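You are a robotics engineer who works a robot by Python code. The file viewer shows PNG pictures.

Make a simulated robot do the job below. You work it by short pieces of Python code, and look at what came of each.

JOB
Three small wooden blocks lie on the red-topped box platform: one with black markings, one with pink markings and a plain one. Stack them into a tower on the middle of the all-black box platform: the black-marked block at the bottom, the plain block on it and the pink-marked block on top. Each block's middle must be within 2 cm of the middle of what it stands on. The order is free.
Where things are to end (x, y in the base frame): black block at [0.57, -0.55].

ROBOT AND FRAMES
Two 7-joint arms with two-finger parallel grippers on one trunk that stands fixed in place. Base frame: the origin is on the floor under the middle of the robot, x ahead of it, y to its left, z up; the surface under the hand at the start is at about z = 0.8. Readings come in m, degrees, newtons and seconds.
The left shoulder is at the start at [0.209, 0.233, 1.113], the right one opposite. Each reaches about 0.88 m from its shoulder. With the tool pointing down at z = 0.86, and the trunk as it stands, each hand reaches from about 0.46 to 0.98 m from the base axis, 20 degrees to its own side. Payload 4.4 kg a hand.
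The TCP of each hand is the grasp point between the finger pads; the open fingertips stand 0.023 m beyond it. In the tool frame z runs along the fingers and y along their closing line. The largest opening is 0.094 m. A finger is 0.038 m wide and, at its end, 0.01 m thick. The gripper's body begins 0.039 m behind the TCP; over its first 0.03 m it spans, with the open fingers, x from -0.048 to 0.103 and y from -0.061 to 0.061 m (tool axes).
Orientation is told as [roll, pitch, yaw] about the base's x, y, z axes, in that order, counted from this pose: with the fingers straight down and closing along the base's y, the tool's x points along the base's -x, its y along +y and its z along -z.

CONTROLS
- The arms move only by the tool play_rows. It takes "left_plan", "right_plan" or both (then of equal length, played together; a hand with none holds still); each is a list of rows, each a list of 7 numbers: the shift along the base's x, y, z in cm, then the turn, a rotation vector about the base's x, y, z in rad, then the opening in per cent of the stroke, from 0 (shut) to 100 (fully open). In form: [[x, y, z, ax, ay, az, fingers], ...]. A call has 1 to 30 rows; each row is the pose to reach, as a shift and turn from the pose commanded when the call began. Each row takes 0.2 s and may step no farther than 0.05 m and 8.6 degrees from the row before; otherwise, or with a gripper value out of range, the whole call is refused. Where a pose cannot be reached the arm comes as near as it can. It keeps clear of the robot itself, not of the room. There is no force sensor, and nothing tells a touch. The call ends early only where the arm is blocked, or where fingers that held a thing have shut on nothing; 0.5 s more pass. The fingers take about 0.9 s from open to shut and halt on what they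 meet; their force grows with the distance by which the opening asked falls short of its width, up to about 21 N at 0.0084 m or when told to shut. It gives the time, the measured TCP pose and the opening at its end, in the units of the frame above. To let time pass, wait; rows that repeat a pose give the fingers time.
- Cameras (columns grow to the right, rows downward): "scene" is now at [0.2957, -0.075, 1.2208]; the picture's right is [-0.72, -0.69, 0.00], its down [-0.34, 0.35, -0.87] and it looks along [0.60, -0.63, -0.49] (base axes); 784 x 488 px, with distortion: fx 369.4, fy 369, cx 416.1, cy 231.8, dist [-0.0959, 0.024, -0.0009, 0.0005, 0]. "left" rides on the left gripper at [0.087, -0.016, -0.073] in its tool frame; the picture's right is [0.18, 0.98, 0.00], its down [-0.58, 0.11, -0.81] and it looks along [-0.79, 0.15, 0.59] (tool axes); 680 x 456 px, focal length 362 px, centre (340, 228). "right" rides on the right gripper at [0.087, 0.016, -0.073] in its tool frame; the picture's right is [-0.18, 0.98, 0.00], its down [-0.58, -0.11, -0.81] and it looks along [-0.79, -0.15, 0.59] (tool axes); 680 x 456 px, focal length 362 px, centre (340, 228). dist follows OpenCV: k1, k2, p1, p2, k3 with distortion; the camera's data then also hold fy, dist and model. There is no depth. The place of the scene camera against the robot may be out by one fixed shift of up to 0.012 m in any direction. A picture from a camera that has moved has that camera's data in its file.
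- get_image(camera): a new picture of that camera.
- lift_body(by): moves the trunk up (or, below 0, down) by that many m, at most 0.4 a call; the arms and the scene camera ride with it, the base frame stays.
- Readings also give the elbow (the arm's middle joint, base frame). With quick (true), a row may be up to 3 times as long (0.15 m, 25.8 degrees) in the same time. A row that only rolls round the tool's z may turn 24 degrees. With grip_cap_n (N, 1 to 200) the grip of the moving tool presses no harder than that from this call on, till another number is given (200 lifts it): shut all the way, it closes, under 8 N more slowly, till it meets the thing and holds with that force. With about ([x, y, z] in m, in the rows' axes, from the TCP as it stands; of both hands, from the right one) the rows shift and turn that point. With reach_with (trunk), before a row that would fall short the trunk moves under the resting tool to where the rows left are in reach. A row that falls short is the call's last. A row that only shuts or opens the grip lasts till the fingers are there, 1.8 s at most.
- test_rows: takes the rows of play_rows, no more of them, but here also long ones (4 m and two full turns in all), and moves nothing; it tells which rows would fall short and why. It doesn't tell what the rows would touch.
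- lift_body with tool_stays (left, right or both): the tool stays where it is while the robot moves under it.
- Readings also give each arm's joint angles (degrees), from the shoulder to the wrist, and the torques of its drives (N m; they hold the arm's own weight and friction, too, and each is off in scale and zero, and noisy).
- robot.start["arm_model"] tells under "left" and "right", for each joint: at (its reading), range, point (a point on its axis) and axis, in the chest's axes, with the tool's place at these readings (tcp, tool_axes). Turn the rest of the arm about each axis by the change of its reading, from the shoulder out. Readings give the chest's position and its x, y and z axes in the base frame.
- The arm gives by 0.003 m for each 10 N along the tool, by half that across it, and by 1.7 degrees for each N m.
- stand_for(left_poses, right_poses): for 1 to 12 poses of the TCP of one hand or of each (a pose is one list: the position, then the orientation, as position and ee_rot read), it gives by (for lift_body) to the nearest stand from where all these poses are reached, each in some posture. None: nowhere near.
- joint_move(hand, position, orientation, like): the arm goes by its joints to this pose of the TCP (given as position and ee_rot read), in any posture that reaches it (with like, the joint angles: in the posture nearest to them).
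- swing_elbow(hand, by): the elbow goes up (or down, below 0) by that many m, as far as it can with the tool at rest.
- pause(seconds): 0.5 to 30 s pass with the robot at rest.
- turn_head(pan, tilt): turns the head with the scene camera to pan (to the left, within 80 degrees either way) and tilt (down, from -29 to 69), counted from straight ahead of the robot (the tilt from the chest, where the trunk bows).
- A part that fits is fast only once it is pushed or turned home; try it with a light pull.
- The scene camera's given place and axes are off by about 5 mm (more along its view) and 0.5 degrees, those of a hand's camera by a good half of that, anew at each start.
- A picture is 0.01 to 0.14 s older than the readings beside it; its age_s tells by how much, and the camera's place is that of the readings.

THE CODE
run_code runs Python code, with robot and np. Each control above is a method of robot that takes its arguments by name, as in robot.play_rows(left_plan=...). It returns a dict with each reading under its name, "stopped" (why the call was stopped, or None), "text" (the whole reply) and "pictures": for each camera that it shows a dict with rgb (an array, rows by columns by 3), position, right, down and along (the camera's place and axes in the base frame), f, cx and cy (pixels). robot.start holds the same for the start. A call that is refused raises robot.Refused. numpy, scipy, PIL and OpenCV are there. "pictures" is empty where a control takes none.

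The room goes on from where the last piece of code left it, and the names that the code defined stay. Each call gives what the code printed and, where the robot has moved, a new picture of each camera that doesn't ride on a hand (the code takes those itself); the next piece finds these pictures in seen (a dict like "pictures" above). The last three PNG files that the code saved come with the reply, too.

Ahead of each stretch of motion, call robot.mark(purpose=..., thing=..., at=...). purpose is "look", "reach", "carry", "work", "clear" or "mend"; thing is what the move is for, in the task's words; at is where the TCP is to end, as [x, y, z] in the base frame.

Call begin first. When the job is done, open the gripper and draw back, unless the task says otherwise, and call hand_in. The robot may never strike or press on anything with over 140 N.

Request:
begin()

```text
The code runs in /workdir/runs/start0.
time_s: 0.0
left_position: [0.4897, 0.0178, 1.2937]
left_ee_rot: [0.0, -0.1, 0.0]
left_grip_width: 0.0943
left_joint angles: [142.8, 49.1, -50.7, 104.1, -52.4, 115.2, -78.3]
left_joint torques: [18.88, 6.13, 7.48, -6.16, 0.2, 0.26, 0.08]
left_elbow: [0.526, 0.3203, 1.2926]
right_position: [0.3977, -0.4336, 1.2627]
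right_ee_rot: [0.0, 0.1, -0.1]
right_grip_width: 0.094
right_joint angles: [88.1, 145.6, -29.9, 117.6, -40.5, 105.2, -161.6]
right_joint torques: [0.25, 6.51, 5.71, -6.11, -0.05, -0.04, 0.02]
right_elbow: [0.081, -0.5181, 1.3109]
trunk travel left (down, up): [-0.106, 0.283]
chest position: [0.1614, 0.0005, 1.0972]
chest axes: [[0.863, 0.0, -0.5052], [0.0, 1.0, 0.0], [0.5052, 0.0, 0.863]]
head pan, tilt: [-46.1, 29.5]
at 0 s; pictures: scene
```

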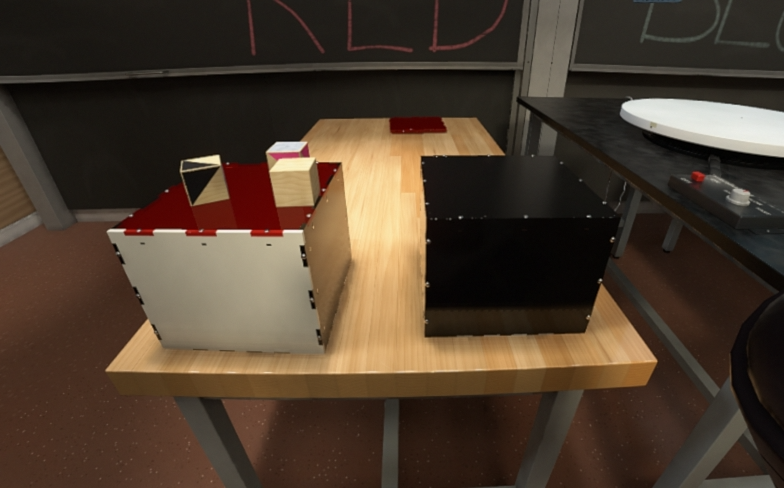

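```python
from PIL import Image
import cv2
print({k:v for k,v in robot.start.items() if k not in('pictures',)})
for c in ['scene','left','right']:
    r=robot.get_image(camera=c)
    p=r['pictures'][c]
    print(c,{k:v for k,v in p.items() if k!='rgb'})
    im=Image.fromarray(p['rgb'])
    if c=='scene':
        im=im.resize((1568,976),Image.LANCZOS)
    im.save(f'{c}0.png')
    globals()['p0_'+c]=p
```

```text
{'stopped': None, 'text': 'time_s: 0.0\nleft_position: [0.4897, 0.0178, 1.2937]\nleft_ee_rot: [0.0, -0.1, 0.0]\nleft_grip_width: 0.0943\nleft_joint angles: [142.8, 49.1, -50.7, 104.1, -52.4, 115.2, -78.3]\nleft_joint torques: [18.88, 6.13, 7.48, -6.16, 0.2, 0.26, 0.08]\nleft_elbow: [0.526, 0.3203, 1.2926]\nright_position: [0.3977, -0.4336, 1.2627]\nright_ee_rot: [0.0, 0.1, -0.1]\nright_grip_width: 0.094\nright_joint angles: [88.1, 145.6, -29.9, 117.6, -40.5, 105.2, -161.6]\nright_joint torques: [0.25, 6.51, 5.71, -6.11, -0.05, -0.04, 0.02]\nright_elbow: [0.081, -0.5181, 1.3109]\ntrunk travel left (down, up): [-0.106, 0.283]\nchest position: [0.1614, 0.0005, 1.0972]\nchest axes: [[0.863, 0.0, -0.5052], [0.0, 1.0, 0.0], [0.5052, 0.0, 0.863]]\nhead pan, tilt: [-46.1, 29.5]', 'time_s': 0.0, 'left_position': [0.4897, 0.0178, 1.2937], 'left_ee_rot': [0.0, -0.1, 0.0], 'left_grip_width': 0.0943, 'left_joint angles': [142.8, 49.1, -50.7, 104.1, -52.4, 115.2, -78.3], 'left_joint torques': [18.88, 6.13, 7.48, -6.16, 0.2, 0.26, 0.08], 'left_elbow': [0.526, 0.3203, 1.2926], 'right_position': [0.3977, -0.4336, 1.2627], 'right_ee_rot': [0.0, 0.1, -0.1], 'right_grip_width': 0.094, 'right_joint angles': [88.1, 145.6, -29.9, 117.6, -40.5, 105.2, -161.6], 'right_joint torques': [0.25, 6.51, 5.71, -6.11, -0.05, -0.04, 0.02], 'right_elbow': [0.081, -0.5181, 1.3109], 'trunk travel left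 (down, up)': [-0.106, 0.283], 'chest position': [0.1614, 0.0005, 1.0972], 'chest axes': [[0.863, 0.0, -0.5052], [0.0, 1.0, 0.0], [0.5052, 0.0, 0.863]], 'head pan, tilt': [-46.1, 29.5], 'arm_model': {'left': {'at': [142.79, 49.13, -50.74, 104.09, -52.44, 115.16, -78.29], 'range': [[-66.0, 170.0], [-23.0, 147.0], [-147.0, 147.0], [2.0, 144.0], [-164.0, 164.0], [-115.0, 115.0], [-172.0, 172.0]], 'point': [[0.02, 0.1708, 0.0], [0.0332, 0.2332, 0.0375], [0.0909, 0.2675, 0.1276], [0.2172, 0.3211, 0.3531], [0.1897, 0.226, 0.4117], [0.102, 0.0177, 0.4759], [0.1298, 0.0177, 0.4285]], 'axis': [[0.0, -0.9553, -0.2955], [-0.7964, -0.1787, 0.5778], [-0.5132, -0.3057, -0.802], [0.8191, -0.4534, -0.3513], [0.3734, 0.8865, -0.2734], [0.8445, -0.2029, 0.4957], [-0.5063, -0.0004, 0.8624]], 'slides': [False, False, False, False, False, False, False], 'tcp': [0.184, 0.0178, 0.3362], 'tool_axes': [[-0.8624, 0.0, -0.5063], [-0.0002, 1.0, 0.0004], [0.5063, 0.0004, -0.8624]]}, 'right': {'at': [88.12, 145.58, -29.91, 117.56, -40.45, 105.17, -161.57], 'range': [[-66.0, 170.0], [-23.0, 147.0], [-147.0, 147.0], [2.0, 144.0], [-164.0, 164.0], [-115.0, 115.0], [-172.0, 172.0]], 'point': [[0.02, -0.1708, 0.0], [0.0418, -0.2385, 0.0202], [-0.0279, -0.322, 0.0484], [-0.1773, -0.518, 0.1429], [-0.1157, -0.5058, 0.2393], [0.039, -0.4341, 0.401], [0.0668, -0.4341, 0.3535]], 'axis': [[0.0, -0.9553, 0.2955], [-0.0327, -0.2954, -0.9548], [-0.6208, -0.7427, 0.251], [-0.6626, 0.6682, 0.3383], [0.6587, 0.305, 0.6879], [-0.2729, 0.9488, -0.1593], [0.5044, 0.0002, -0.8635]], 'slides': [False, False, False, False, False, False, False], 'tcp': [0.1208, -0.4341, 0.2611], 'tool_axes': [[-0.8635, 0.0001, -0.5044], [0.0, 1.0, 0.0002], [0.5044, 0.0002, -0.8635]]}}}
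scene {'position': array([ 0.2957, -0.075 ,  1.2208]), 'right': array([-0.7201, -0.6938,  0.    ]), 'down': array([-0.3417,  0.3546, -0.8704]), 'along': array([ 0.6039, -0.6268, -0.4924]), 'f': 369.4, 'cx': 416.1, 'cy': 231.8, 'fy': 369.0, 'dist': array([-0.0959,  0.024 , -0.0009,  0.0005,  0.    ]), 'model': 'radial', 'age_s': 0.028}
left {'position': array([0.4028, 0.003 , 1.3675]), 'right': array([-1.835e-01,  9.830e-01,  9.000e-04]), 'down': array([0.5809, 0.1076, 0.8068]), 'along': array([ 0.7931,  0.1486, -0.5907]), 'f': 362.5, 'cx': 340.0, 'cy': 228.0, 'age_s': 0.018}
right {'position': array([ 0.31  , -0.4175,  1.3352]), 'right': array([ 0.1843,  0.9829, -0.0013]), 'down': array([ 0.5826, -0.1082,  0.8056]), 'along': array([ 0.7916, -0.1492, -0.5925]), 'f': 362.5, 'cx': 340.0, 'cy': 228.0, 'age_s': 0.017}
at 0 s; pictures: scene0.png, left0.png, right0.png
```

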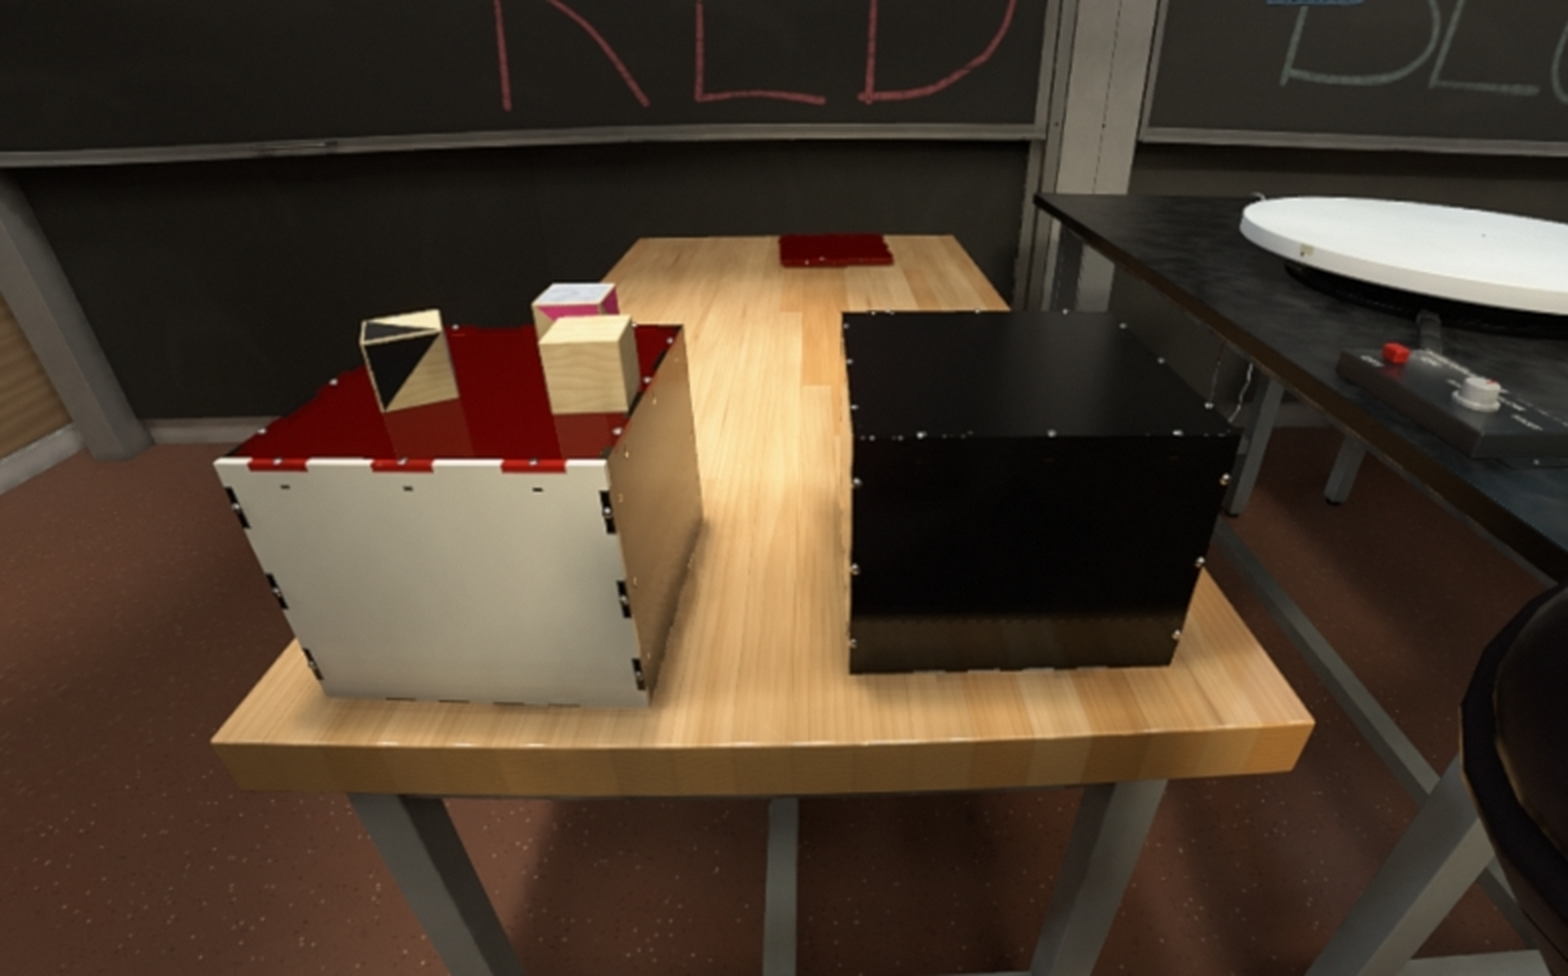

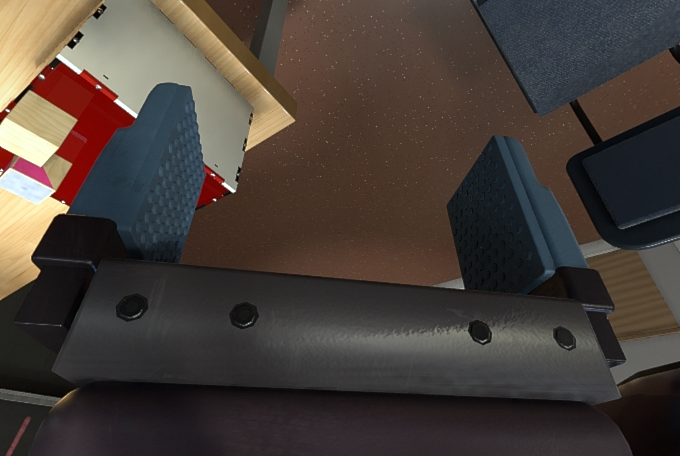

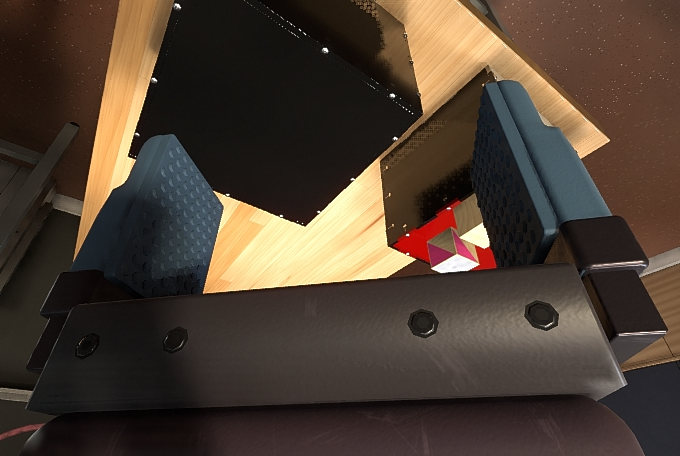

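```python
def ray(p,u,v):
    if 'dist' in p:
        K=np.array([[p['f'],0,p['cx']],[0,p['fy'],p['cy']],[0,0,1]])
        x,y=cv2.undistortPointsIter(np.array([[[u,v]]],float),K,np.array(p['dist']),None,None,(3,50,1e-9))[0,0]
    else:
        x=(u-p['cx'])/p['f'];y=(v-p['cy'])/p['f']
    d=p['along']+x*p['right']+y*p['down']
    return np.array(p['position']),d/np.linalg.norm(d)
def onz(p,u,v,z):
    o,d=ray(p,u,v);return o+d*(z-o[2])/d[2]
def proj(p,X):
    X=np.atleast_2d(X)-p['position']
    x=X@p['right']/(X@p['along']);y=X@p['down']/(X@p['along'])
    if 'dist' in p:
        k1,k2,p1,p2,k3=p['dist'];r2=x*x+y*y;s=1+k1*r2+k2*r2**2+k3*r2**3
        x,y=x*s+2*p1*x*y+p2*(r2+2*x*x),y*s+p1*(r2+2*y*y)+2*p2*x*y
    return np.c_[p['cx']+p['f']*x,p['cy']+p.get('fy',p['f'])*y]
def tri(obs):
    A=np.zeros((3,3));b=np.zeros(3);R=[]
    for p,u,v in obs:
        o,d=ray(p,u,v);M=np.eye(3)-np.outer(d,d);A+=M;b+=M@o;R.append((o,M))
    X=np.linalg.solve(A,b)
    return X,[round(float(np.linalg.norm(M@(X-o))),4) for o,M in R]
from PIL import ImageDraw
def zoom(p,box,s,name,gain=1,grid=10,pts=None,segs=None):
    x0,y0,x1,y1=box
    a=p['rgb'][y0:y1,x0:x1].astype(float)
    if gain!=1:a=255*(a/255)**(1/gain)
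    im=Image.fromarray(a.clip(0,255).astype('uint8')).resize(((x1-x0)*s,(y1-y0)*s),Image.BICUBIC)
    d=ImageDraw.Draw(im)
    f=lambda u,v:((u-x0+.5)*s,(v-y0+.5)*s)
    for x in range(-(-x0//grid)*grid,x1,grid):
        X=f(x,0)[0];d.line([(X,0),(X,8)],fill='cyan');d.text((X+2,8),str(x),fill='cyan')
    for y in range(-(-y0//grid)*grid,y1,grid):
        Y=f(0,y)[1];d.line([(0,Y),(8,Y)],fill='cyan');d.text((10,Y-5),str(y),fill='cyan')
    if pts is not None:
        for u,v in pts:
            X,Y=f(u,v);d.ellipse([X-2,Y-2,X+2,Y+2],outline='lime')
    if segs is not None:
        for a_,b_ in segs:d.line([f(*a_),f(*b_)],fill='lime')
    im.save(name)
zoom(p0_scene,(165,125,355,245),8,'a.png')
zoom(p0_left,(0,40,130,230),6,'b.png')
zoom(p0_right,(370,170,510,290),8,'c.png')
```

```text
at 0 s; pictures: a.png, b.png, c.png
```

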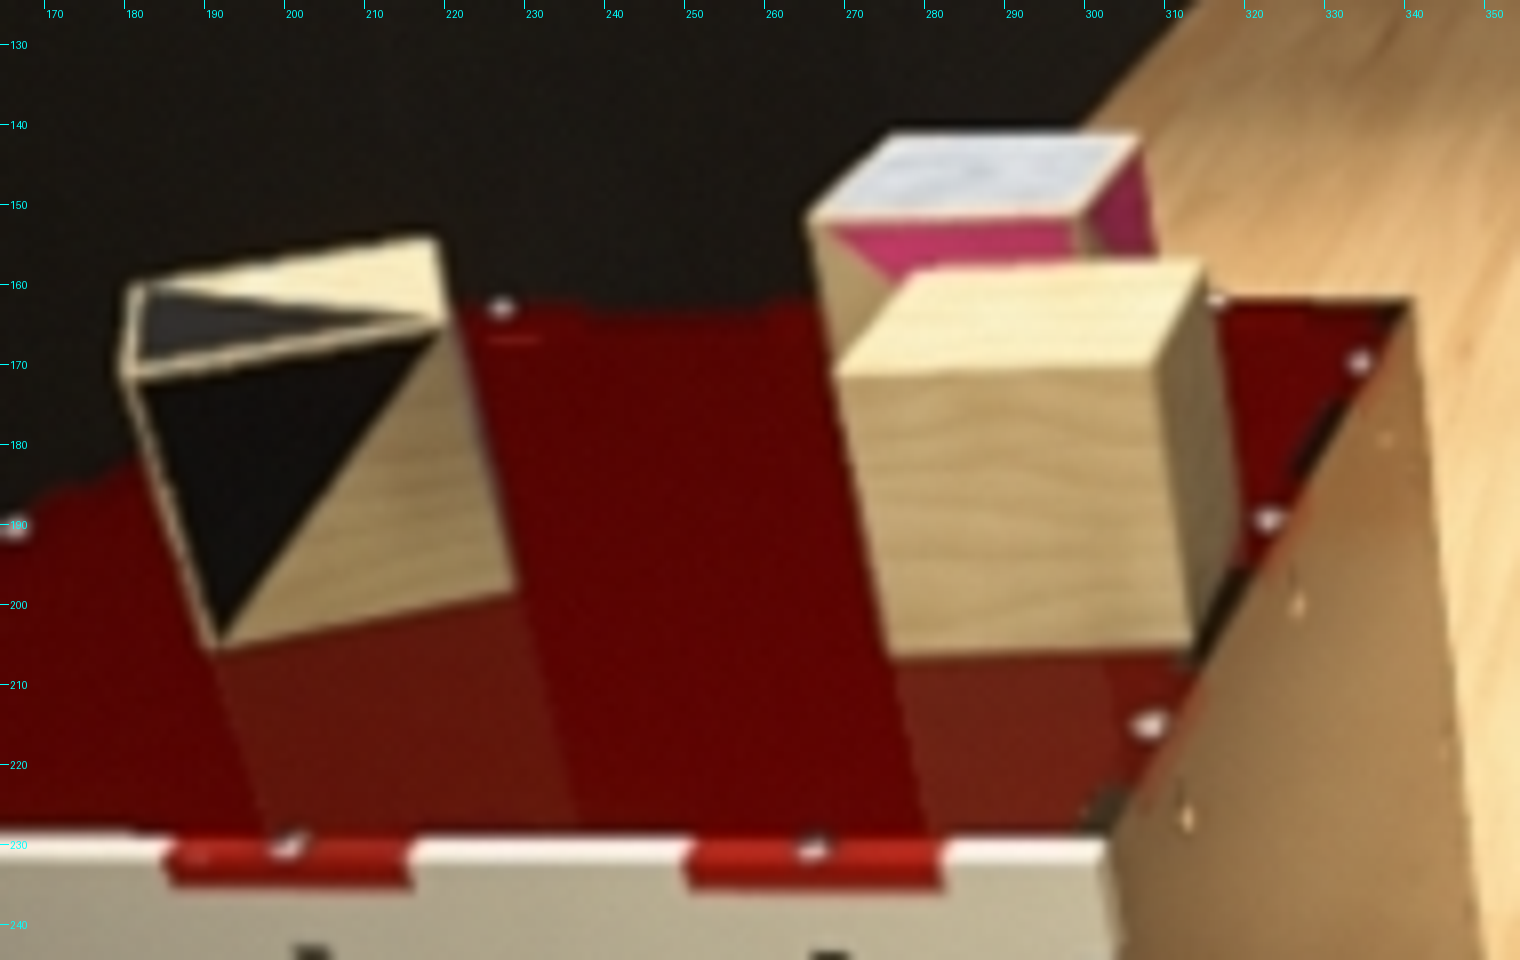

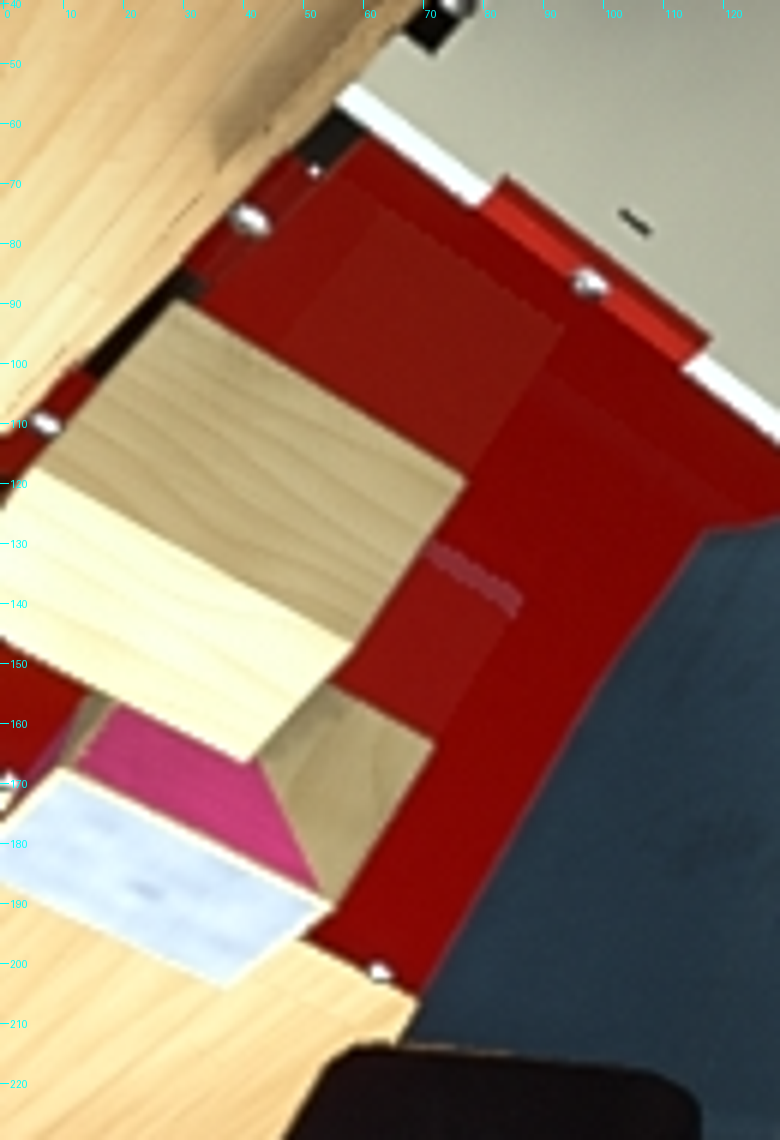

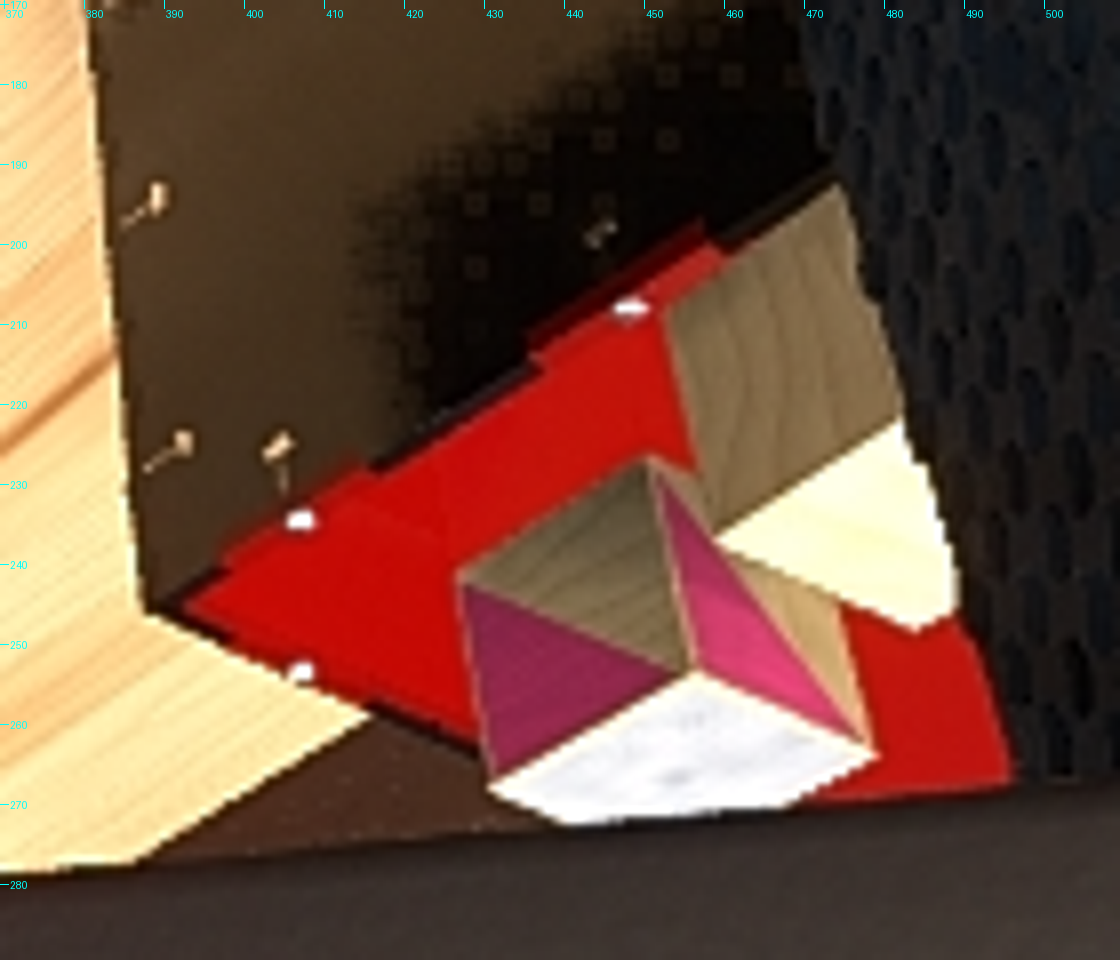

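```python
S=lambda X,Y:(p0_scene,165+X/8-.5,125+Y/8-.5)
L=lambda X,Y:(p0_left,X/6-.5,40+Y/6-.5)
R_=lambda X,Y:(p0_right,370+X/8-.5,170+Y/8-.5)
np.set_printoptions(precision=4,suppress=True)
pts={'pk tFR':[S(1080,211),L(62,765),R_(695,670)],
'pk tFL':[S(807,215),L(335,908),R_(880,755)],
'pk tBR':[S(1141,133),R_(487,789)],
'pk tBL':[S(890,133),L(228,989)],
'pl tFL':[S(834,375),L(354,645)],
'pl tFR':[S(1152,366),L(35,466)],
'pl tBR':[S(1205,259),R_(714,541)],
'pl tBL':[S(915,269),L(246,764),R_(917,632)],
'pl bFL':[S(890,659),L(467,481)],
'pl bFR':[S(1194,647),L(177,298),R_(838,181)],
'pl bBR':[S(1243,535),R_(664,310)],
's1':[S(1150,724),L(250,219)],
's2':[S(1269,519),L(46,423),R_(630,307)],
's3':[S(1359,361),R_(300,519)],
's4':[S(1216,299),R_(301,671)],
's5':[S(812,849),L(590,283)]}
for k,o in pts.items():
    print(k,*tri(o), tri(o[1:]) if len(o)==3 else '')
zoom(p0_scene,(405,140,635,345),6,'a.png',gain=2)
zoom(p0_right,(110,0,440,240),4,'b.png',gain=2)
zoom(p0_scene,(95,140,365,365),5,'c.png')
```

```text
pk tFR [ 0.7783 -0.3319  1.0557] [0.0063, 0.005, 0.0032] (array([ 0.7821, -0.333 ,  1.0493]), [0.0013, 0.0013])
pk tFL [ 0.8138 -0.2958  1.0564] [0.006, 0.0047, 0.0031] (array([ 0.8177, -0.2966,  1.0505]), [0.0014, 0.0014])
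pk tBR [ 0.8154 -0.3692  1.058 ] [0.0046, 0.0046] 
pk tBL [ 0.8257 -0.3163  1.0689] [0.0034, 0.0034] 
pl tFL [ 0.7205 -0.2521  1.0644] [0.0033, 0.0033] 
pl tFR [ 0.6881 -0.2884  1.0639] [0.0035, 0.0035] 
pl tBR [ 0.7354 -0.3331  1.0587] [0.0041, 0.0041] 
pl tBL [ 0.7706 -0.2947  1.0562] [0.0056, 0.0047, 0.0027] (array([ 0.7738, -0.2953,  1.0506]), [0.0015, 0.0015])
pl bFL [ 0.7221 -0.2528  1.0154] [0.0032, 0.0032] 
pl bFR [ 0.7061 -0.3031  1.002 ] [0.0056, 0.007, 0.003] (array([ 0.7082, -0.3039,  0.9961]), [0.0041, 0.0041])
pl bBR [ 0.7349 -0.3328  1.0079] [0.0032, 0.0032] 
s1 [ 0.668  -0.2681  1.0167] [0.0036, 0.0036] 
s2 [ 0.7343 -0.3371  1.006 ] [0.0062, 0.0048, 0.0033] (array([ 0.7374, -0.3382,  0.9991]), [0.0011, 0.0011])
s3 [ 0.7904 -0.3985  1.0084] [0.005, 0.005] 
s4 [ 0.8474 -0.4003  1.0081] [0.005, 0.005] 
s5 [ 0.6715 -0.2143  1.0155] [0.0031, 0.0031]
at 0 s; pictures: a.png, b.png, c.png
```

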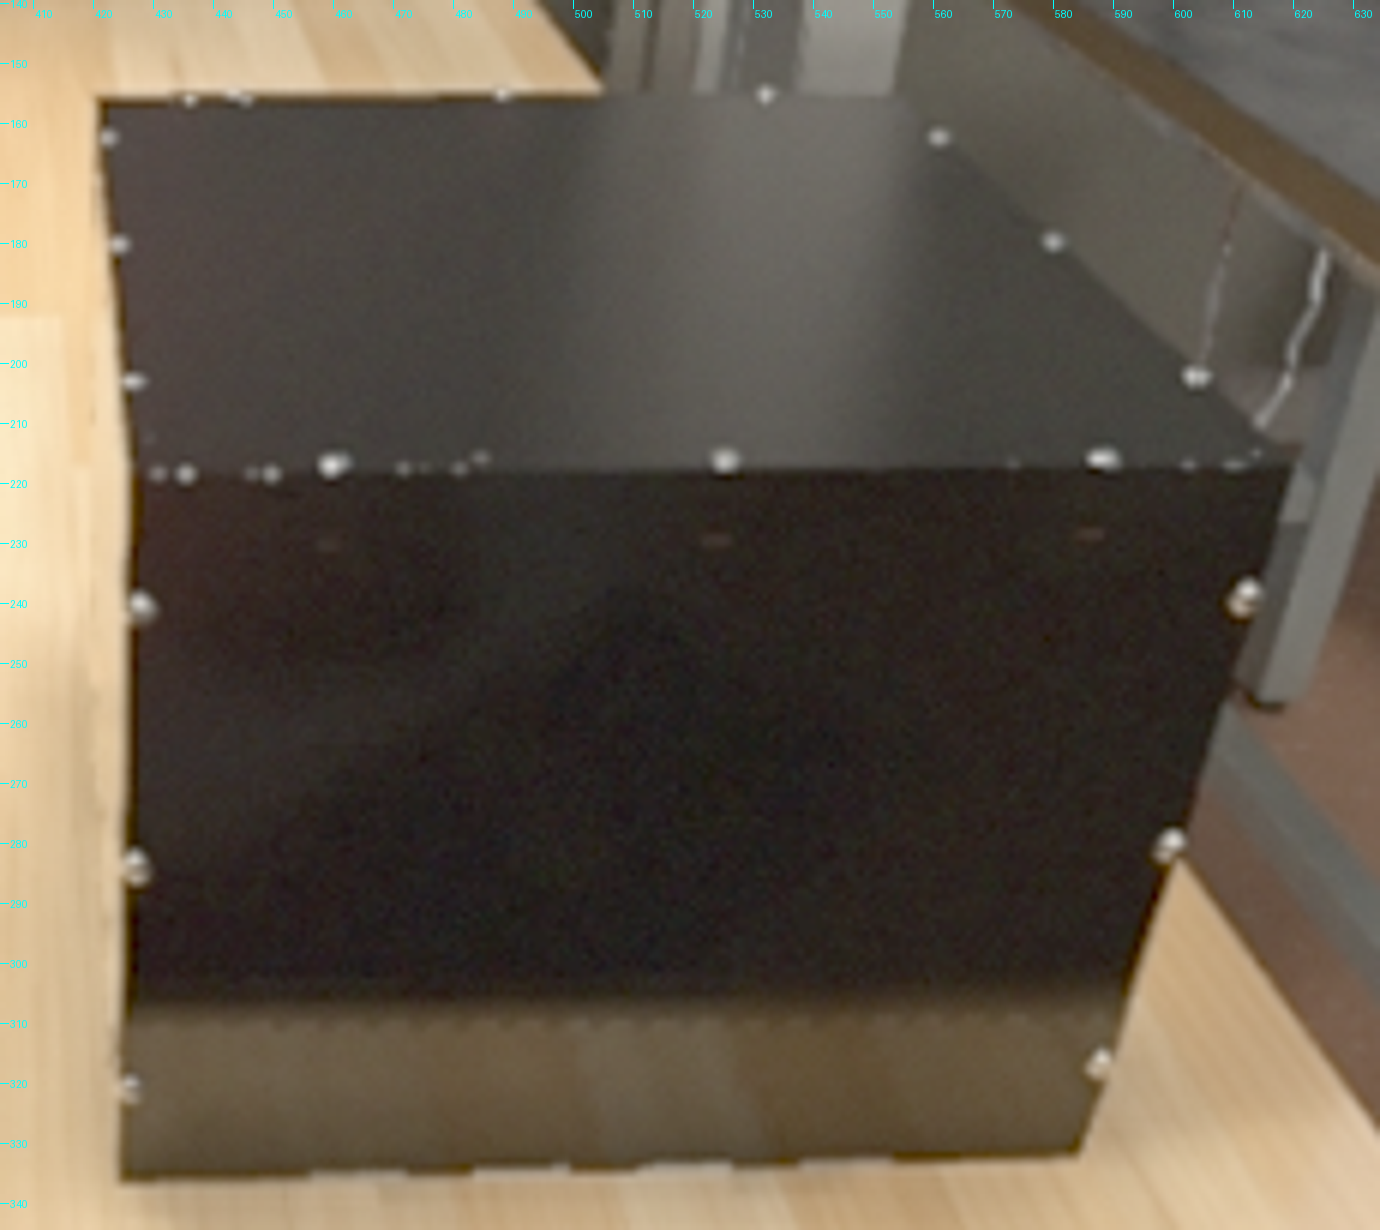

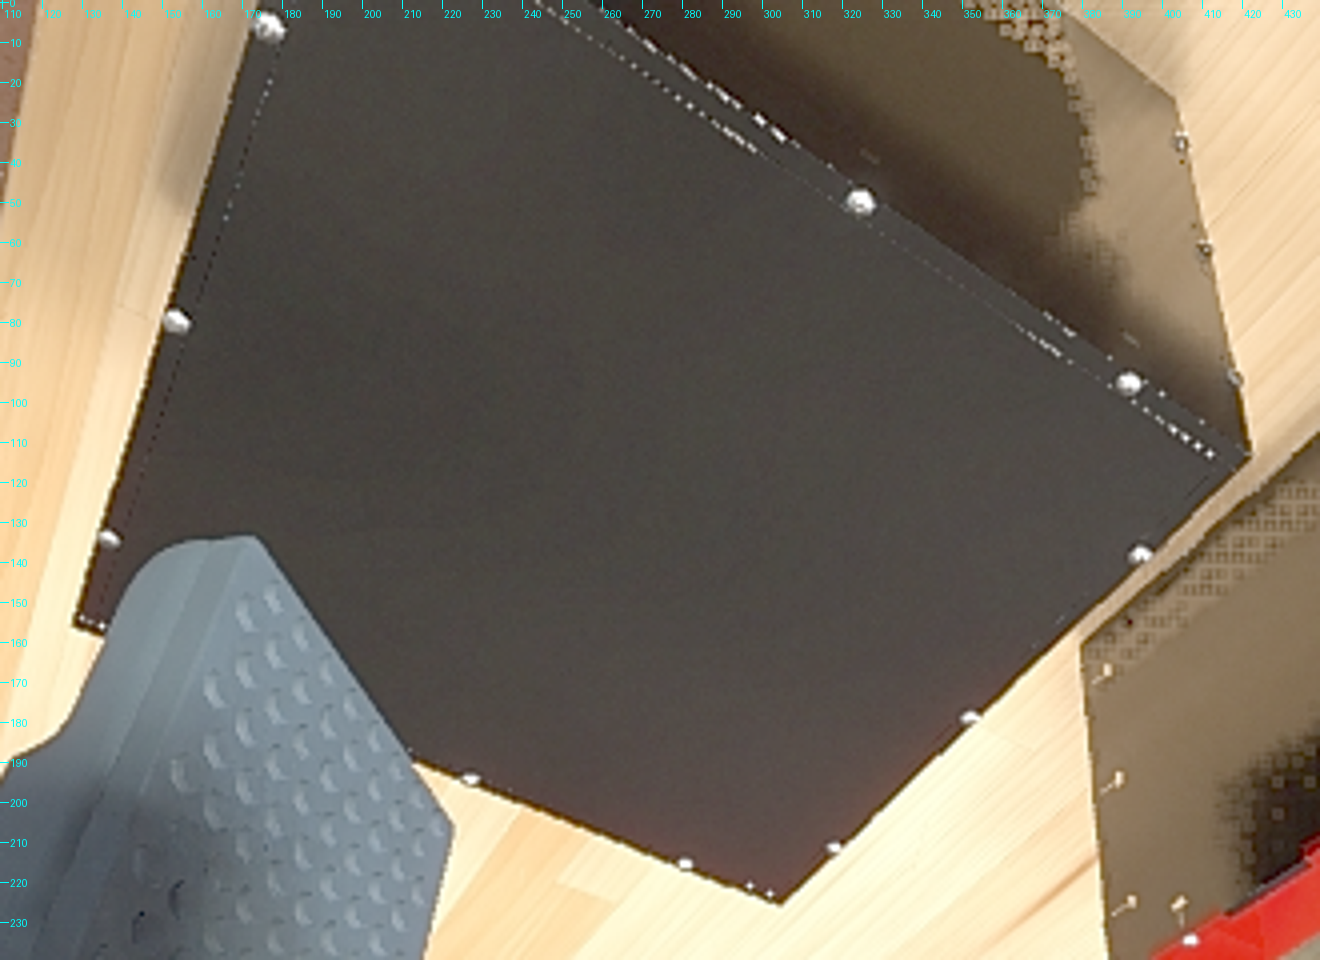

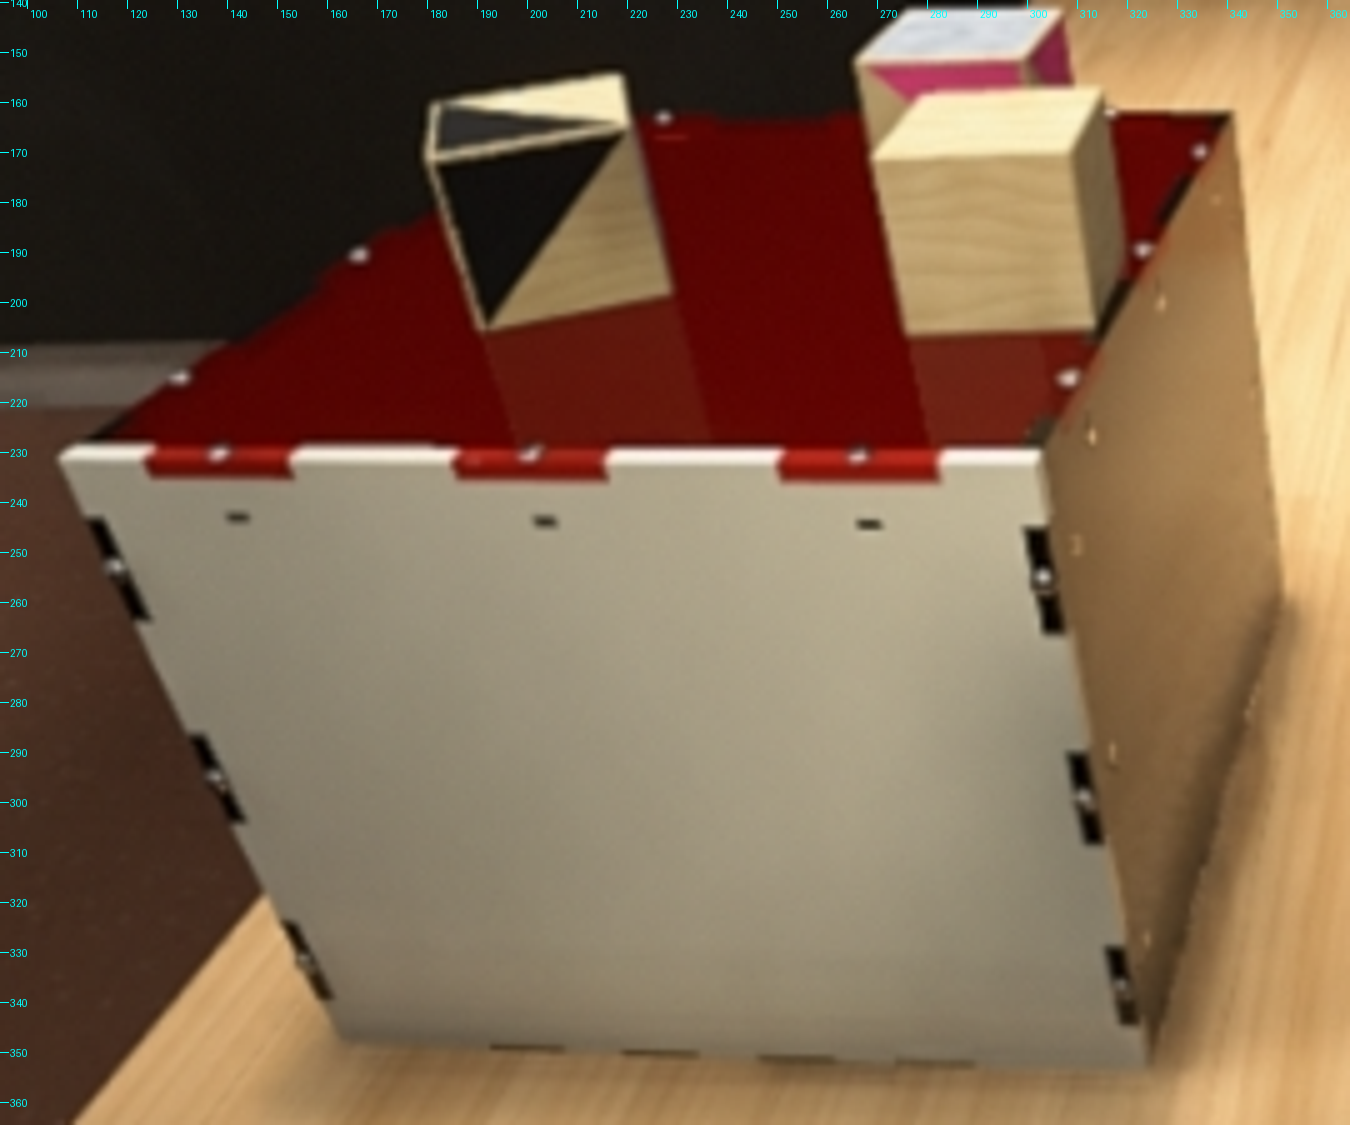

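```python
from scipy.optimize import least_squares
from scipy.spatial.transform import Rotation as Rot
p0_scene['cam']='scene';p0_left['cam']='left';p0_right['cam']='right'
OBS=[]  # (name,(p,u,v))
for k,o in pts.items():
    for x in o:
        if k=='pl bFR' and x[0] is p0_right: continue
        OBS.append((k,x))
for k,xy in {'bk tFL':(120,380),'bk tFR':(450,322),'bk tBR':(436,236),'bk tBL':(130,287),'bk bFL':(209,652),'bk bFR':(517,591)}.items():OBS.append((k,S(*xy)))
OBS.append(('pk bFL',L(435,742)))
S2=lambda X,Y:(p0_scene,405+X/6-.5,140+Y/6-.5)
R2=lambda X,Y:(p0_right,110+X/4-.5,Y/4-.5)
S3=lambda X,Y:(p0_scene,95+X/5-.5,140+Y/5-.5)
for k,o in {'BB tFL':[S2(133,476),R2(1251,455)],'BB tBL':[S2(97,98),R2(781,906)],'BB tBR':[S2(905,96),R2(73,626)],'BB tFR':[S2(1296,464)],
 'BB bFL':[S2(120,1183),R2(1174,97)],'BB bFR':[S2(1080,1156)],
 'q1':[S2(333,464),R2(1129,383)],'q2':[S2(725,460),R2(861,201)],'q3':[S2(133,381),R2(1141,554)],'q4':[S2(119,244),R2(970,718)],'q5':[S2(108,137),R2(834,848)],
 'q6':[S2(236,96),R2(685,864)],'q7':[S2(502,94),R2(470,779)],'q8':[S2(939,136),R2(108,539)],'q9':[S2(1053,241),R2(176,321)],'q10':[S2(1196,376),R2(268,27)],
 'RB tFL':[S3(58,460)],'RB tFR':[S3(1040,464),L(352,82)],'RB tBR':[S3(1233,111),R_(143,612)],'RB bFL':[S3(340,1040)],'RB bFR':[S3(1148,1067)],'RB bBR':[R2(1080,645)]}.items():
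    for x in o:OBS.append((k,x))
P0={'h':[1.0],'h2':[1.0],'t':[.8],'a':[.05],'W':[.25,.25],'pk':[.815,-.33,-.78],'pl':[.74,-.3,-.78],'bk':[.83,-.21,-.4],'BB':[.57,-.55,-.8],'RB':[.83,-.25,-.8],
 'c_scene':[0]*6,'c_left':[0]*6,'c_right':[0]*6}
def corr(p,P):
    c=np.array(P['c_'+p['cam']]);M=np.c_[p['right'],p['down'],p['along']]
    q=dict(p);q['position']=p['position']+M@c[:3];M2=M@Rot.from_rotvec(c[3:]).as_matrix()
    q['right'],q['down'],q['along']=M2.T;return q
def point(k,P):
    if ' ' not in k:return np.array(P[k])
    o,c=k.split();x,y,th=P[o][:3]
    f=np.array([np.cos(th),np.sin(th)]);l=np.array([-f[1],f[0]])
    if o in('BB','RB'):
        w=P['W'];z=(P['h2'][0] if o=='BB' else P['h'][0]) if c[0]=='t' else P['t'][0]
    else:
        w=[P['a'][0]]*2;z0=P['h'][0] if len(P[o])==3 else P[o][3]
        z=z0+(P['a'][0] if c[0]=='t' else 0)
    return np.r_[np.array([x,y])+f*w[0]/2*(1 if c[1]=='B' else -1)+l*w[1]/2*(1 if c[2]=='L' else -1),z]
def BA(extra=None,show=True):
    for k in set(k for k,_ in OBS):
        if ' ' not in k and k not in P0:P0[k]=list(tri([x for kk,x in OBS if kk==k])[0])
    keys=list(P0);idx=np.cumsum([0]+[len(P0[k]) for k in keys])
    un=lambda x:{k:x[idx[i]:idx[i+1]] for i,k in enumerate(keys)}
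    def res(x):
        P=un(x);r=[];C={}
        for k,(p,u,v) in OBS:
            if id(p) not in C:C[id(p)]=corr(p,P)
            r+=list((proj(C[id(p)],point(k,P))[0]-[u,v])/.6)
        r+=list(P['c_scene']/np.array([.007,.007,.008,.007,.007,.007]))
        for c in('c_left','c_right'):r+=list(P[c]/np.array([.002,.002,.003,.004,.004,.004]))
        r.append((P['h'][0]-P['h2'][0])/.003)
        if extra:r+=list(extra(P))
        return np.array(r)
    s=least_squares(res,np.concatenate([np.array(P0[k],float) for k in keys]),loss='soft_l1',x_scale='jac')
    P=un(s.x);sd=un(np.sqrt(np.diag(np.linalg.pinv(s.jac.T@s.jac))))
    for k in keys:
        P0[k]=list(P[k])
        if show and not(k[0] in 'sq' and k[1:].isdigit()):print(k,P[k],'+-',sd[k])
    e=s.fun[:2*len(OBS)].reshape(-1,2)*.6
    print('rms',np.sqrt((e**2).mean()),[(OBS[i][0],OBS[i][1][0]['cam'],e[i].round(1)) for i in np.where(abs(e).max(1)>1.3)[0]])
    return P
P=BA()
for k in('bk','pl','pk','BB','RB'):print(k,np.degrees(P[k][2]))
```

```text
h [1.0013] +- [0.0041]
h2 [1.0013] +- [0.0041]
t [0.7983] +- [0.0058]
a [0.0508] +- [0.0005]
W [0.2503 0.2504] +- [0.0025 0.0025]
pk [ 0.8156 -0.3338 -0.7909] +- [0.0054 0.0024 0.0102]
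pl [ 0.7358 -0.2978 -0.743 ] +- [0.0047 0.0021 0.0081]
bk [ 0.8417 -0.2125 -0.3182] +- [0.0058 0.0023 0.0154]
BB [ 0.5639 -0.5522 -0.7921] +- [0.0036 0.0035 0.0042]
RB [ 0.8252 -0.2557 -0.8192] +- [0.0055 0.0023 0.0044]
c_scene [-0.0026  0.0062  0.0016 -0.0054  0.0082  0.0039] +- [0.0029 0.0028 0.0027 0.0026 0.0036 0.002 ]
c_left [-0.0002  0.0007 -0.0032 -0.001  -0.0005 -0.0016] +- [0.002  0.0019 0.0034 0.0033 0.0035 0.0035]
c_right [ 0.0001 -0.0004  0.0016 -0.0003  0.0006 -0.0014] +- [0.002  0.0018 0.0029 0.0025 0.0033 0.0027]
rms 0.24240847260831644 []
bk -18.230639862802466
pl -42.56913537999477
pk -45.31454704133437
BB -45.38408633765673
RB -46.939223707069445
at 0 s; pictures: none, as the robot has not moved
```

```python
cmd={'p':np.array([0.3977,-0.4336,1.2627]),'yaw':-0.1,'g':100}
def row(p,yaw,g):
    return [float(v) for v in list((np.array(p)-cmd['p'])*100)+[0,0,np.radians(yaw-cmd['yaw']),g]]
T=np.array([0.567,-0.551])
W=[([.8417,-.2125,1.11],-18.2),([.8417,-.2125,1.033],-18.2),([.8417,-.2125,1.12],-18.2),([*T,1.12],-45),([*T,1.033],-45),([*T,1.12],-45),
([.736,-.298,1.12],-42.6),([.736,-.298,1.033],-42.6),([.736,-.298,1.12],-42.6),([*T,1.13],-45),([*T,1.084],-45),([*T,1.16],-45),
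([.8156,-.334,1.12],-45),([.8156,-.334,1.033],-45),([.8156,-.334,1.12],-45),([*T,1.18],-45),([*T,1.135],-45),([*T,1.25],-45)]
print(robot.test_rows(right_plan=[row(p,y,100) for p,y in W])['text'])
```

```text
right hand would fall short: row 1, 2, 3, 4, 13, 14, 15, 18 (row 1: joint 2 at its end (1 is at the shoulder); short by 0.113 m and 4.0 degrees; another posture of the arm reaches the last pose; with reach_with the robot looks for a place from which the rows are in reach)
at 0 s; pictures: scene
```

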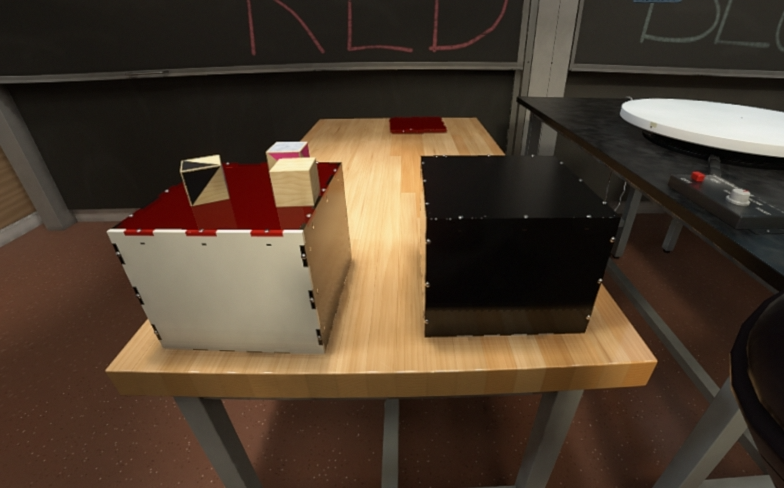

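```python
print(robot.stand_for(right_poses=[[*map(float,p),0,0,y] for p,y in [W[i] for i in (0,1,3,4,6,7,12,13,15,17)]])['text'])
AM=robot.start['arm_model']['right']
CH=np.array(robot.start['chest position']);CA=np.array(robot.start['chest axes']).T
def fk(q,AM=AM,full=False):
    R=np.eye(3);t=np.zeros(3);js=[]
    for i in range(7):
        a=np.array(AM['axis'][i]);p=np.array(AM['point'][i])
        js.append(CH+CA@(R@p+t))
        Ri=Rot.from_rotvec(a/np.linalg.norm(a)*np.radians(q[i]-AM['at'][i])).as_matrix()
        t=t+R@(p-Ri@p);R=R@Ri
    p=CH+CA@(R@np.array(AM['tcp'])+t);M=CA@R@np.array(AM['tool_axes']).T
    return (p,M,js) if full else (p,M)
R0=np.diag([-1.,1,-1])
def ori(yaw,pitch=0,roll=0):return Rot.from_euler('xyz',[roll,pitch,yaw],degrees=True).as_matrix()@R0
lo,hi=np.array(AM['range']).T
def ik(p,M,q0,w=1e-5):
    def r(q):
        a,B=fk(q);return np.r_[a-p,.3*Rot.from_matrix(B@M.T).as_rotvec(),w*(q-q0)]
    s=least_squares(r,np.clip(q0,lo+.01,hi-.01),bounds=(lo,hi),max_nfev=80)
    return s.x,np.linalg.norm(s.fun[:6])
print(fk(AM['at'],full=True))
rng=np.random.default_rng(0)
for p,y in [W[0],W[1],W[4],W[15]]:
    print(p,y);out=[]
    for i in range(24):
        q,e=ik(np.array(p),ori(y),rng.uniform(lo,hi) if i else np.array(AM['at']))
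        if e<.002:out.append(q)
    for q in sorted(out,key=lambda q:(q[5]>0,q[2])):print('  ',q.round(0),'margin',np.minimum(q-lo,hi-q).min().round(0),'elbow',fk(q,full=True)[2][3].round(2))
```

```text
by: -0.1
(array([ 0.3976, -0.4336,  1.2615]), array([[-1.    ,  0.0001, -0.0009],
       [ 0.0001,  1.    ,  0.0002],
       [ 0.0009,  0.0002, -1.    ]]), [array([ 0.1787, -0.1703,  1.0871]), array([ 0.2077, -0.238 ,  1.0935]), array([ 0.1618, -0.3215,  1.1531]), array([ 0.0806, -0.5175,  1.3101]), array([ 0.1824, -0.5053,  1.3622]), array([ 0.3976, -0.4336,  1.4236]), array([ 0.3976, -0.4336,  1.3685])])
[0.8417, -0.2125, 1.11] -18.2
   [ 155.   49. -138.   61.  143.  -78.   39.] margin 9.0 elbow [ 0.51 -0.32  1.32]
   [ 142.   56. -108.   61.  120.  -89.   48.] margin 26.0 elbow [ 0.53 -0.36  1.26]
   [ 115.   50.  -46.   61.   78. -115.   52.] margin 0.0 elbow [ 0.56 -0.36  1.13]
   [ 115.   50.  -46.   61.   78. -115.   52.] margin 0.0 elbow [ 0.56 -0.36  1.13]
   [ 140.   -1.  102.   61.  -97. -103.  -13.] margin 12.0 elbow [ 0.54 -0.07  1.19]
   [ 157.   12.  147.   60. -136.  -81.   -2.] margin 0.0 elbow [ 0.51 -0.11  1.3 ]
   [ 139.   56. -101.   61.  -65.   91. -131.] margin 24.0 elbow [ 0.53 -0.37  1.25]
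   [ 132.   57.  -87.   61.  -73.   97. -128.] margin 18.0 elbow [ 0.54 -0.38  1.22]
   [ 132.   57.  -86.   61.  -74.   97. -128.] margin 18.0 elbow [ 0.54 -0.38  1.22]
   [ 126.   56.  -73.   61.  -83.  103. -127.] margin 12.0 elbow [ 0.55 -0.38  1.19]
   [ 122.   55.  -65.   61.  -88.  106. -127.] margin 9.0 elbow [ 0.55 -0.38  1.17]
   [ 118.   52.  -54.   61.  -96.  111. -127.] margin 4.0 elbow [ 0.56 -0.37  1.15]
[0.8417, -0.2125, 1.033] -18.2
   [ 140.   55. -116.   66.  123.  -78.   49.] margin 30.0 elbow [ 0.53 -0.36  1.25]
   [128.  58. -92.  66. 107. -88.  53.] margin 27.0 elbow [ 0.54 -0.39  1.2 ]
   [125.  58. -86.  66. 103. -91.  54.] margin 24.0 elbow [ 0.54 -0.39  1.18]
   [ 115.   55.  -65.   66.   90. -100.   55.] margin 15.0 elbow [ 0.55 -0.39  1.13]
   [ 107.   50.  -46.   66.   76. -109.   54.] margin 6.0 elbow [ 0.56 -0.38  1.09]
   [ 103.   46.  -35.   66.   67. -115.   52.] margin 0.0 elbow [ 0.56 -0.37  1.06]
   [ 103.   46.  -35.   66.   67. -115.   52.] margin 0.0 elbow [ 0.56 -0.37  1.06]
   [ 125.   -6.   85.   66.  -79. -107.  -14.] margin 8.0 elbow [ 0.54 -0.06  1.1 ]
   [ 126.   58.  -86.   66.  -76.   90. -126.] margin 25.0 elbow [ 0.54 -0.39  1.19]
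   [ 115.   55.  -65.   66.  -90.  100. -125.] margin 15.0 elbow [ 0.55 -0.39  1.13]
   [ 110.   53.  -55.   66.  -97.  105. -125.] margin 10.0 elbow [ 0.55 -0.39  1.11]
   [ 103.   46.  -35.   66. -113.  115. -128.] margin 0.0 elbow [ 0.56 -0.37  1.06]
   [126.  -6.  87.  66.  99. 106. 166.] margin 6.0 elbow [ 0.54 -0.06  1.1 ]
   [140.  -3. 116.  66.  77.  90. 166.] margin 6.0 elbow [ 0.53 -0.06  1.19]
   [151.   5. 140.  66.  56.  77. 172.] margin 0.0 elbow [ 0.52 -0.09  1.25]
   [151.   5. 140.  66.  56.  77. 172.] margin 0.0 elbow [ 0.52 -0.09  1.25]
[np.float64(0.567), np.float64(-0.551), 1.033] -45
   [104. 119. -76. 106. 107. -85.  57.] margin 28.0 elbow [ 0.22 -0.59  1.21]
   [  25.   85.   31.  102.   88. -115.   62.] margin 0.0 elbow [ 0.26 -0.61  1.05]
   [  25.   85.   31.  102.   88. -115.   62.] margin 0.0 elbow [ 0.26 -0.61  1.05]
   [  25.   85.   31.  102.   88. -115.   62.] margin 0.0 elbow [ 0.26 -0.61  1.05]
   [ -8.  99.  48. 101. 100. -97.  60.] margin 18.0 elbow [ 0.23 -0.61  1.15]
   [-21. 100.  58. 100. 102. -94.  60.] margin 21.0 elbow [ 0.23 -0.61  1.16]
   [-31. 101.  65. 100. 103. -92.  59.] margin 23.0 elbow [ 0.23 -0.61  1.18]
   [ 111.   19.   82.  106.  -87. -115.  -54.] margin 0.0 elbow [ 0.58 -0.24  1.05]
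   [ 111.   19.   82.  106.  -87. -115.  -54.] margin 0.0 elbow [ 0.58 -0.24  1.05]
   [ 148.   25.  114.  105. -115.  -73.  -46.] margin 22.0 elbow [ 0.54 -0.22  1.28]
   [ 170.   39.  132.  105. -144.  -51.  -25.] margin 0.0 elbow [ 0.45 -0.29  1.39]
   [ 113.  119.  -83.  106.  -74.   87. -123.] margin 28.0 elbow [ 0.22 -0.6   1.21]
   [ 106.  119.  -77.  106.  -73.   85. -123.] margin 28.0 elbow [ 0.22 -0.59  1.21]
   [  79.  121.  -55.  105.  -68.   81. -125.] margin 26.0 elbow [ 0.22 -0.58  1.24]
   [  68.  123.  -46.  105.  -65.   78. -126.] margin 24.0 elbow [ 0.23 -0.58  1.26]
   [112.  19.  83. 106.  93. 114. 126.] margin 1.0 elbow [ 0.58 -0.23  1.06]
   [120.  18.  90. 106.  87. 104. 126.] margin 11.0 elbow [ 0.59 -0.22  1.11]
[np.float64(0.567), np.float64(-0.551), 1.18] -45
   [  92.  116.  -43.   94.  112. -108.   57.] margin 7.0 elbow [ 0.24 -0.59  1.23]
   [ 48. 135. -22.  92. 131. -88.  44.] margin 12.0 elbow [ 0.22 -0.52  1.33]
   [   2.  106.   55.   89.  105. -115.   59.] margin 0.0 elbow [ 0.26 -0.6   1.19]
   [   2.  106.   55.   89.  105. -115.   59.] margin 0.0 elbow [ 0.26 -0.6   1.19]
   [ 130.   25.   77.   95. -104. -115.  -53.] margin 0.0 elbow [ 0.58 -0.24  1.19]
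   [ 150.   24.   95.   96. -119.  -95.  -44.] margin 20.0 elbow [ 0.53 -0.21  1.3 ]
   [ 136.  114.  -82.   96.  -74.  112. -122.] margin 3.0 elbow [ 0.25 -0.59  1.21]
   [ 110.  115.  -59.   95.  -71.  110. -123.] margin 5.0 elbow [ 0.25 -0.59  1.22]
   [  37.  147.  -27.   91.  -35.   79. -146.] margin 0.0 elbow [ 0.23 -0.47  1.38]
   [  61.  125.  -22.   93.  -59.   98. -128.] margin 17.0 elbow [ 0.23 -0.56  1.28]
   [  60.  126.  -22.   93.  -59.   97. -129.] margin 18.0 elbow [ 0.23 -0.56  1.28]
   [   2.  106.   55.   89.  -75.  115. -121.] margin 0.0 elbow [ 0.26 -0.6   1.19]
   [   2.  106.   55.   89.  -75.  115. -121.] margin 0.0 elbow [ 0.26 -0.6   1.19]
   [130.  25.  77.  95.  76. 115. 127.] margin 0.0 elbow [ 0.58 -0.24  1.19]
at 0 s; pictures: scene
```

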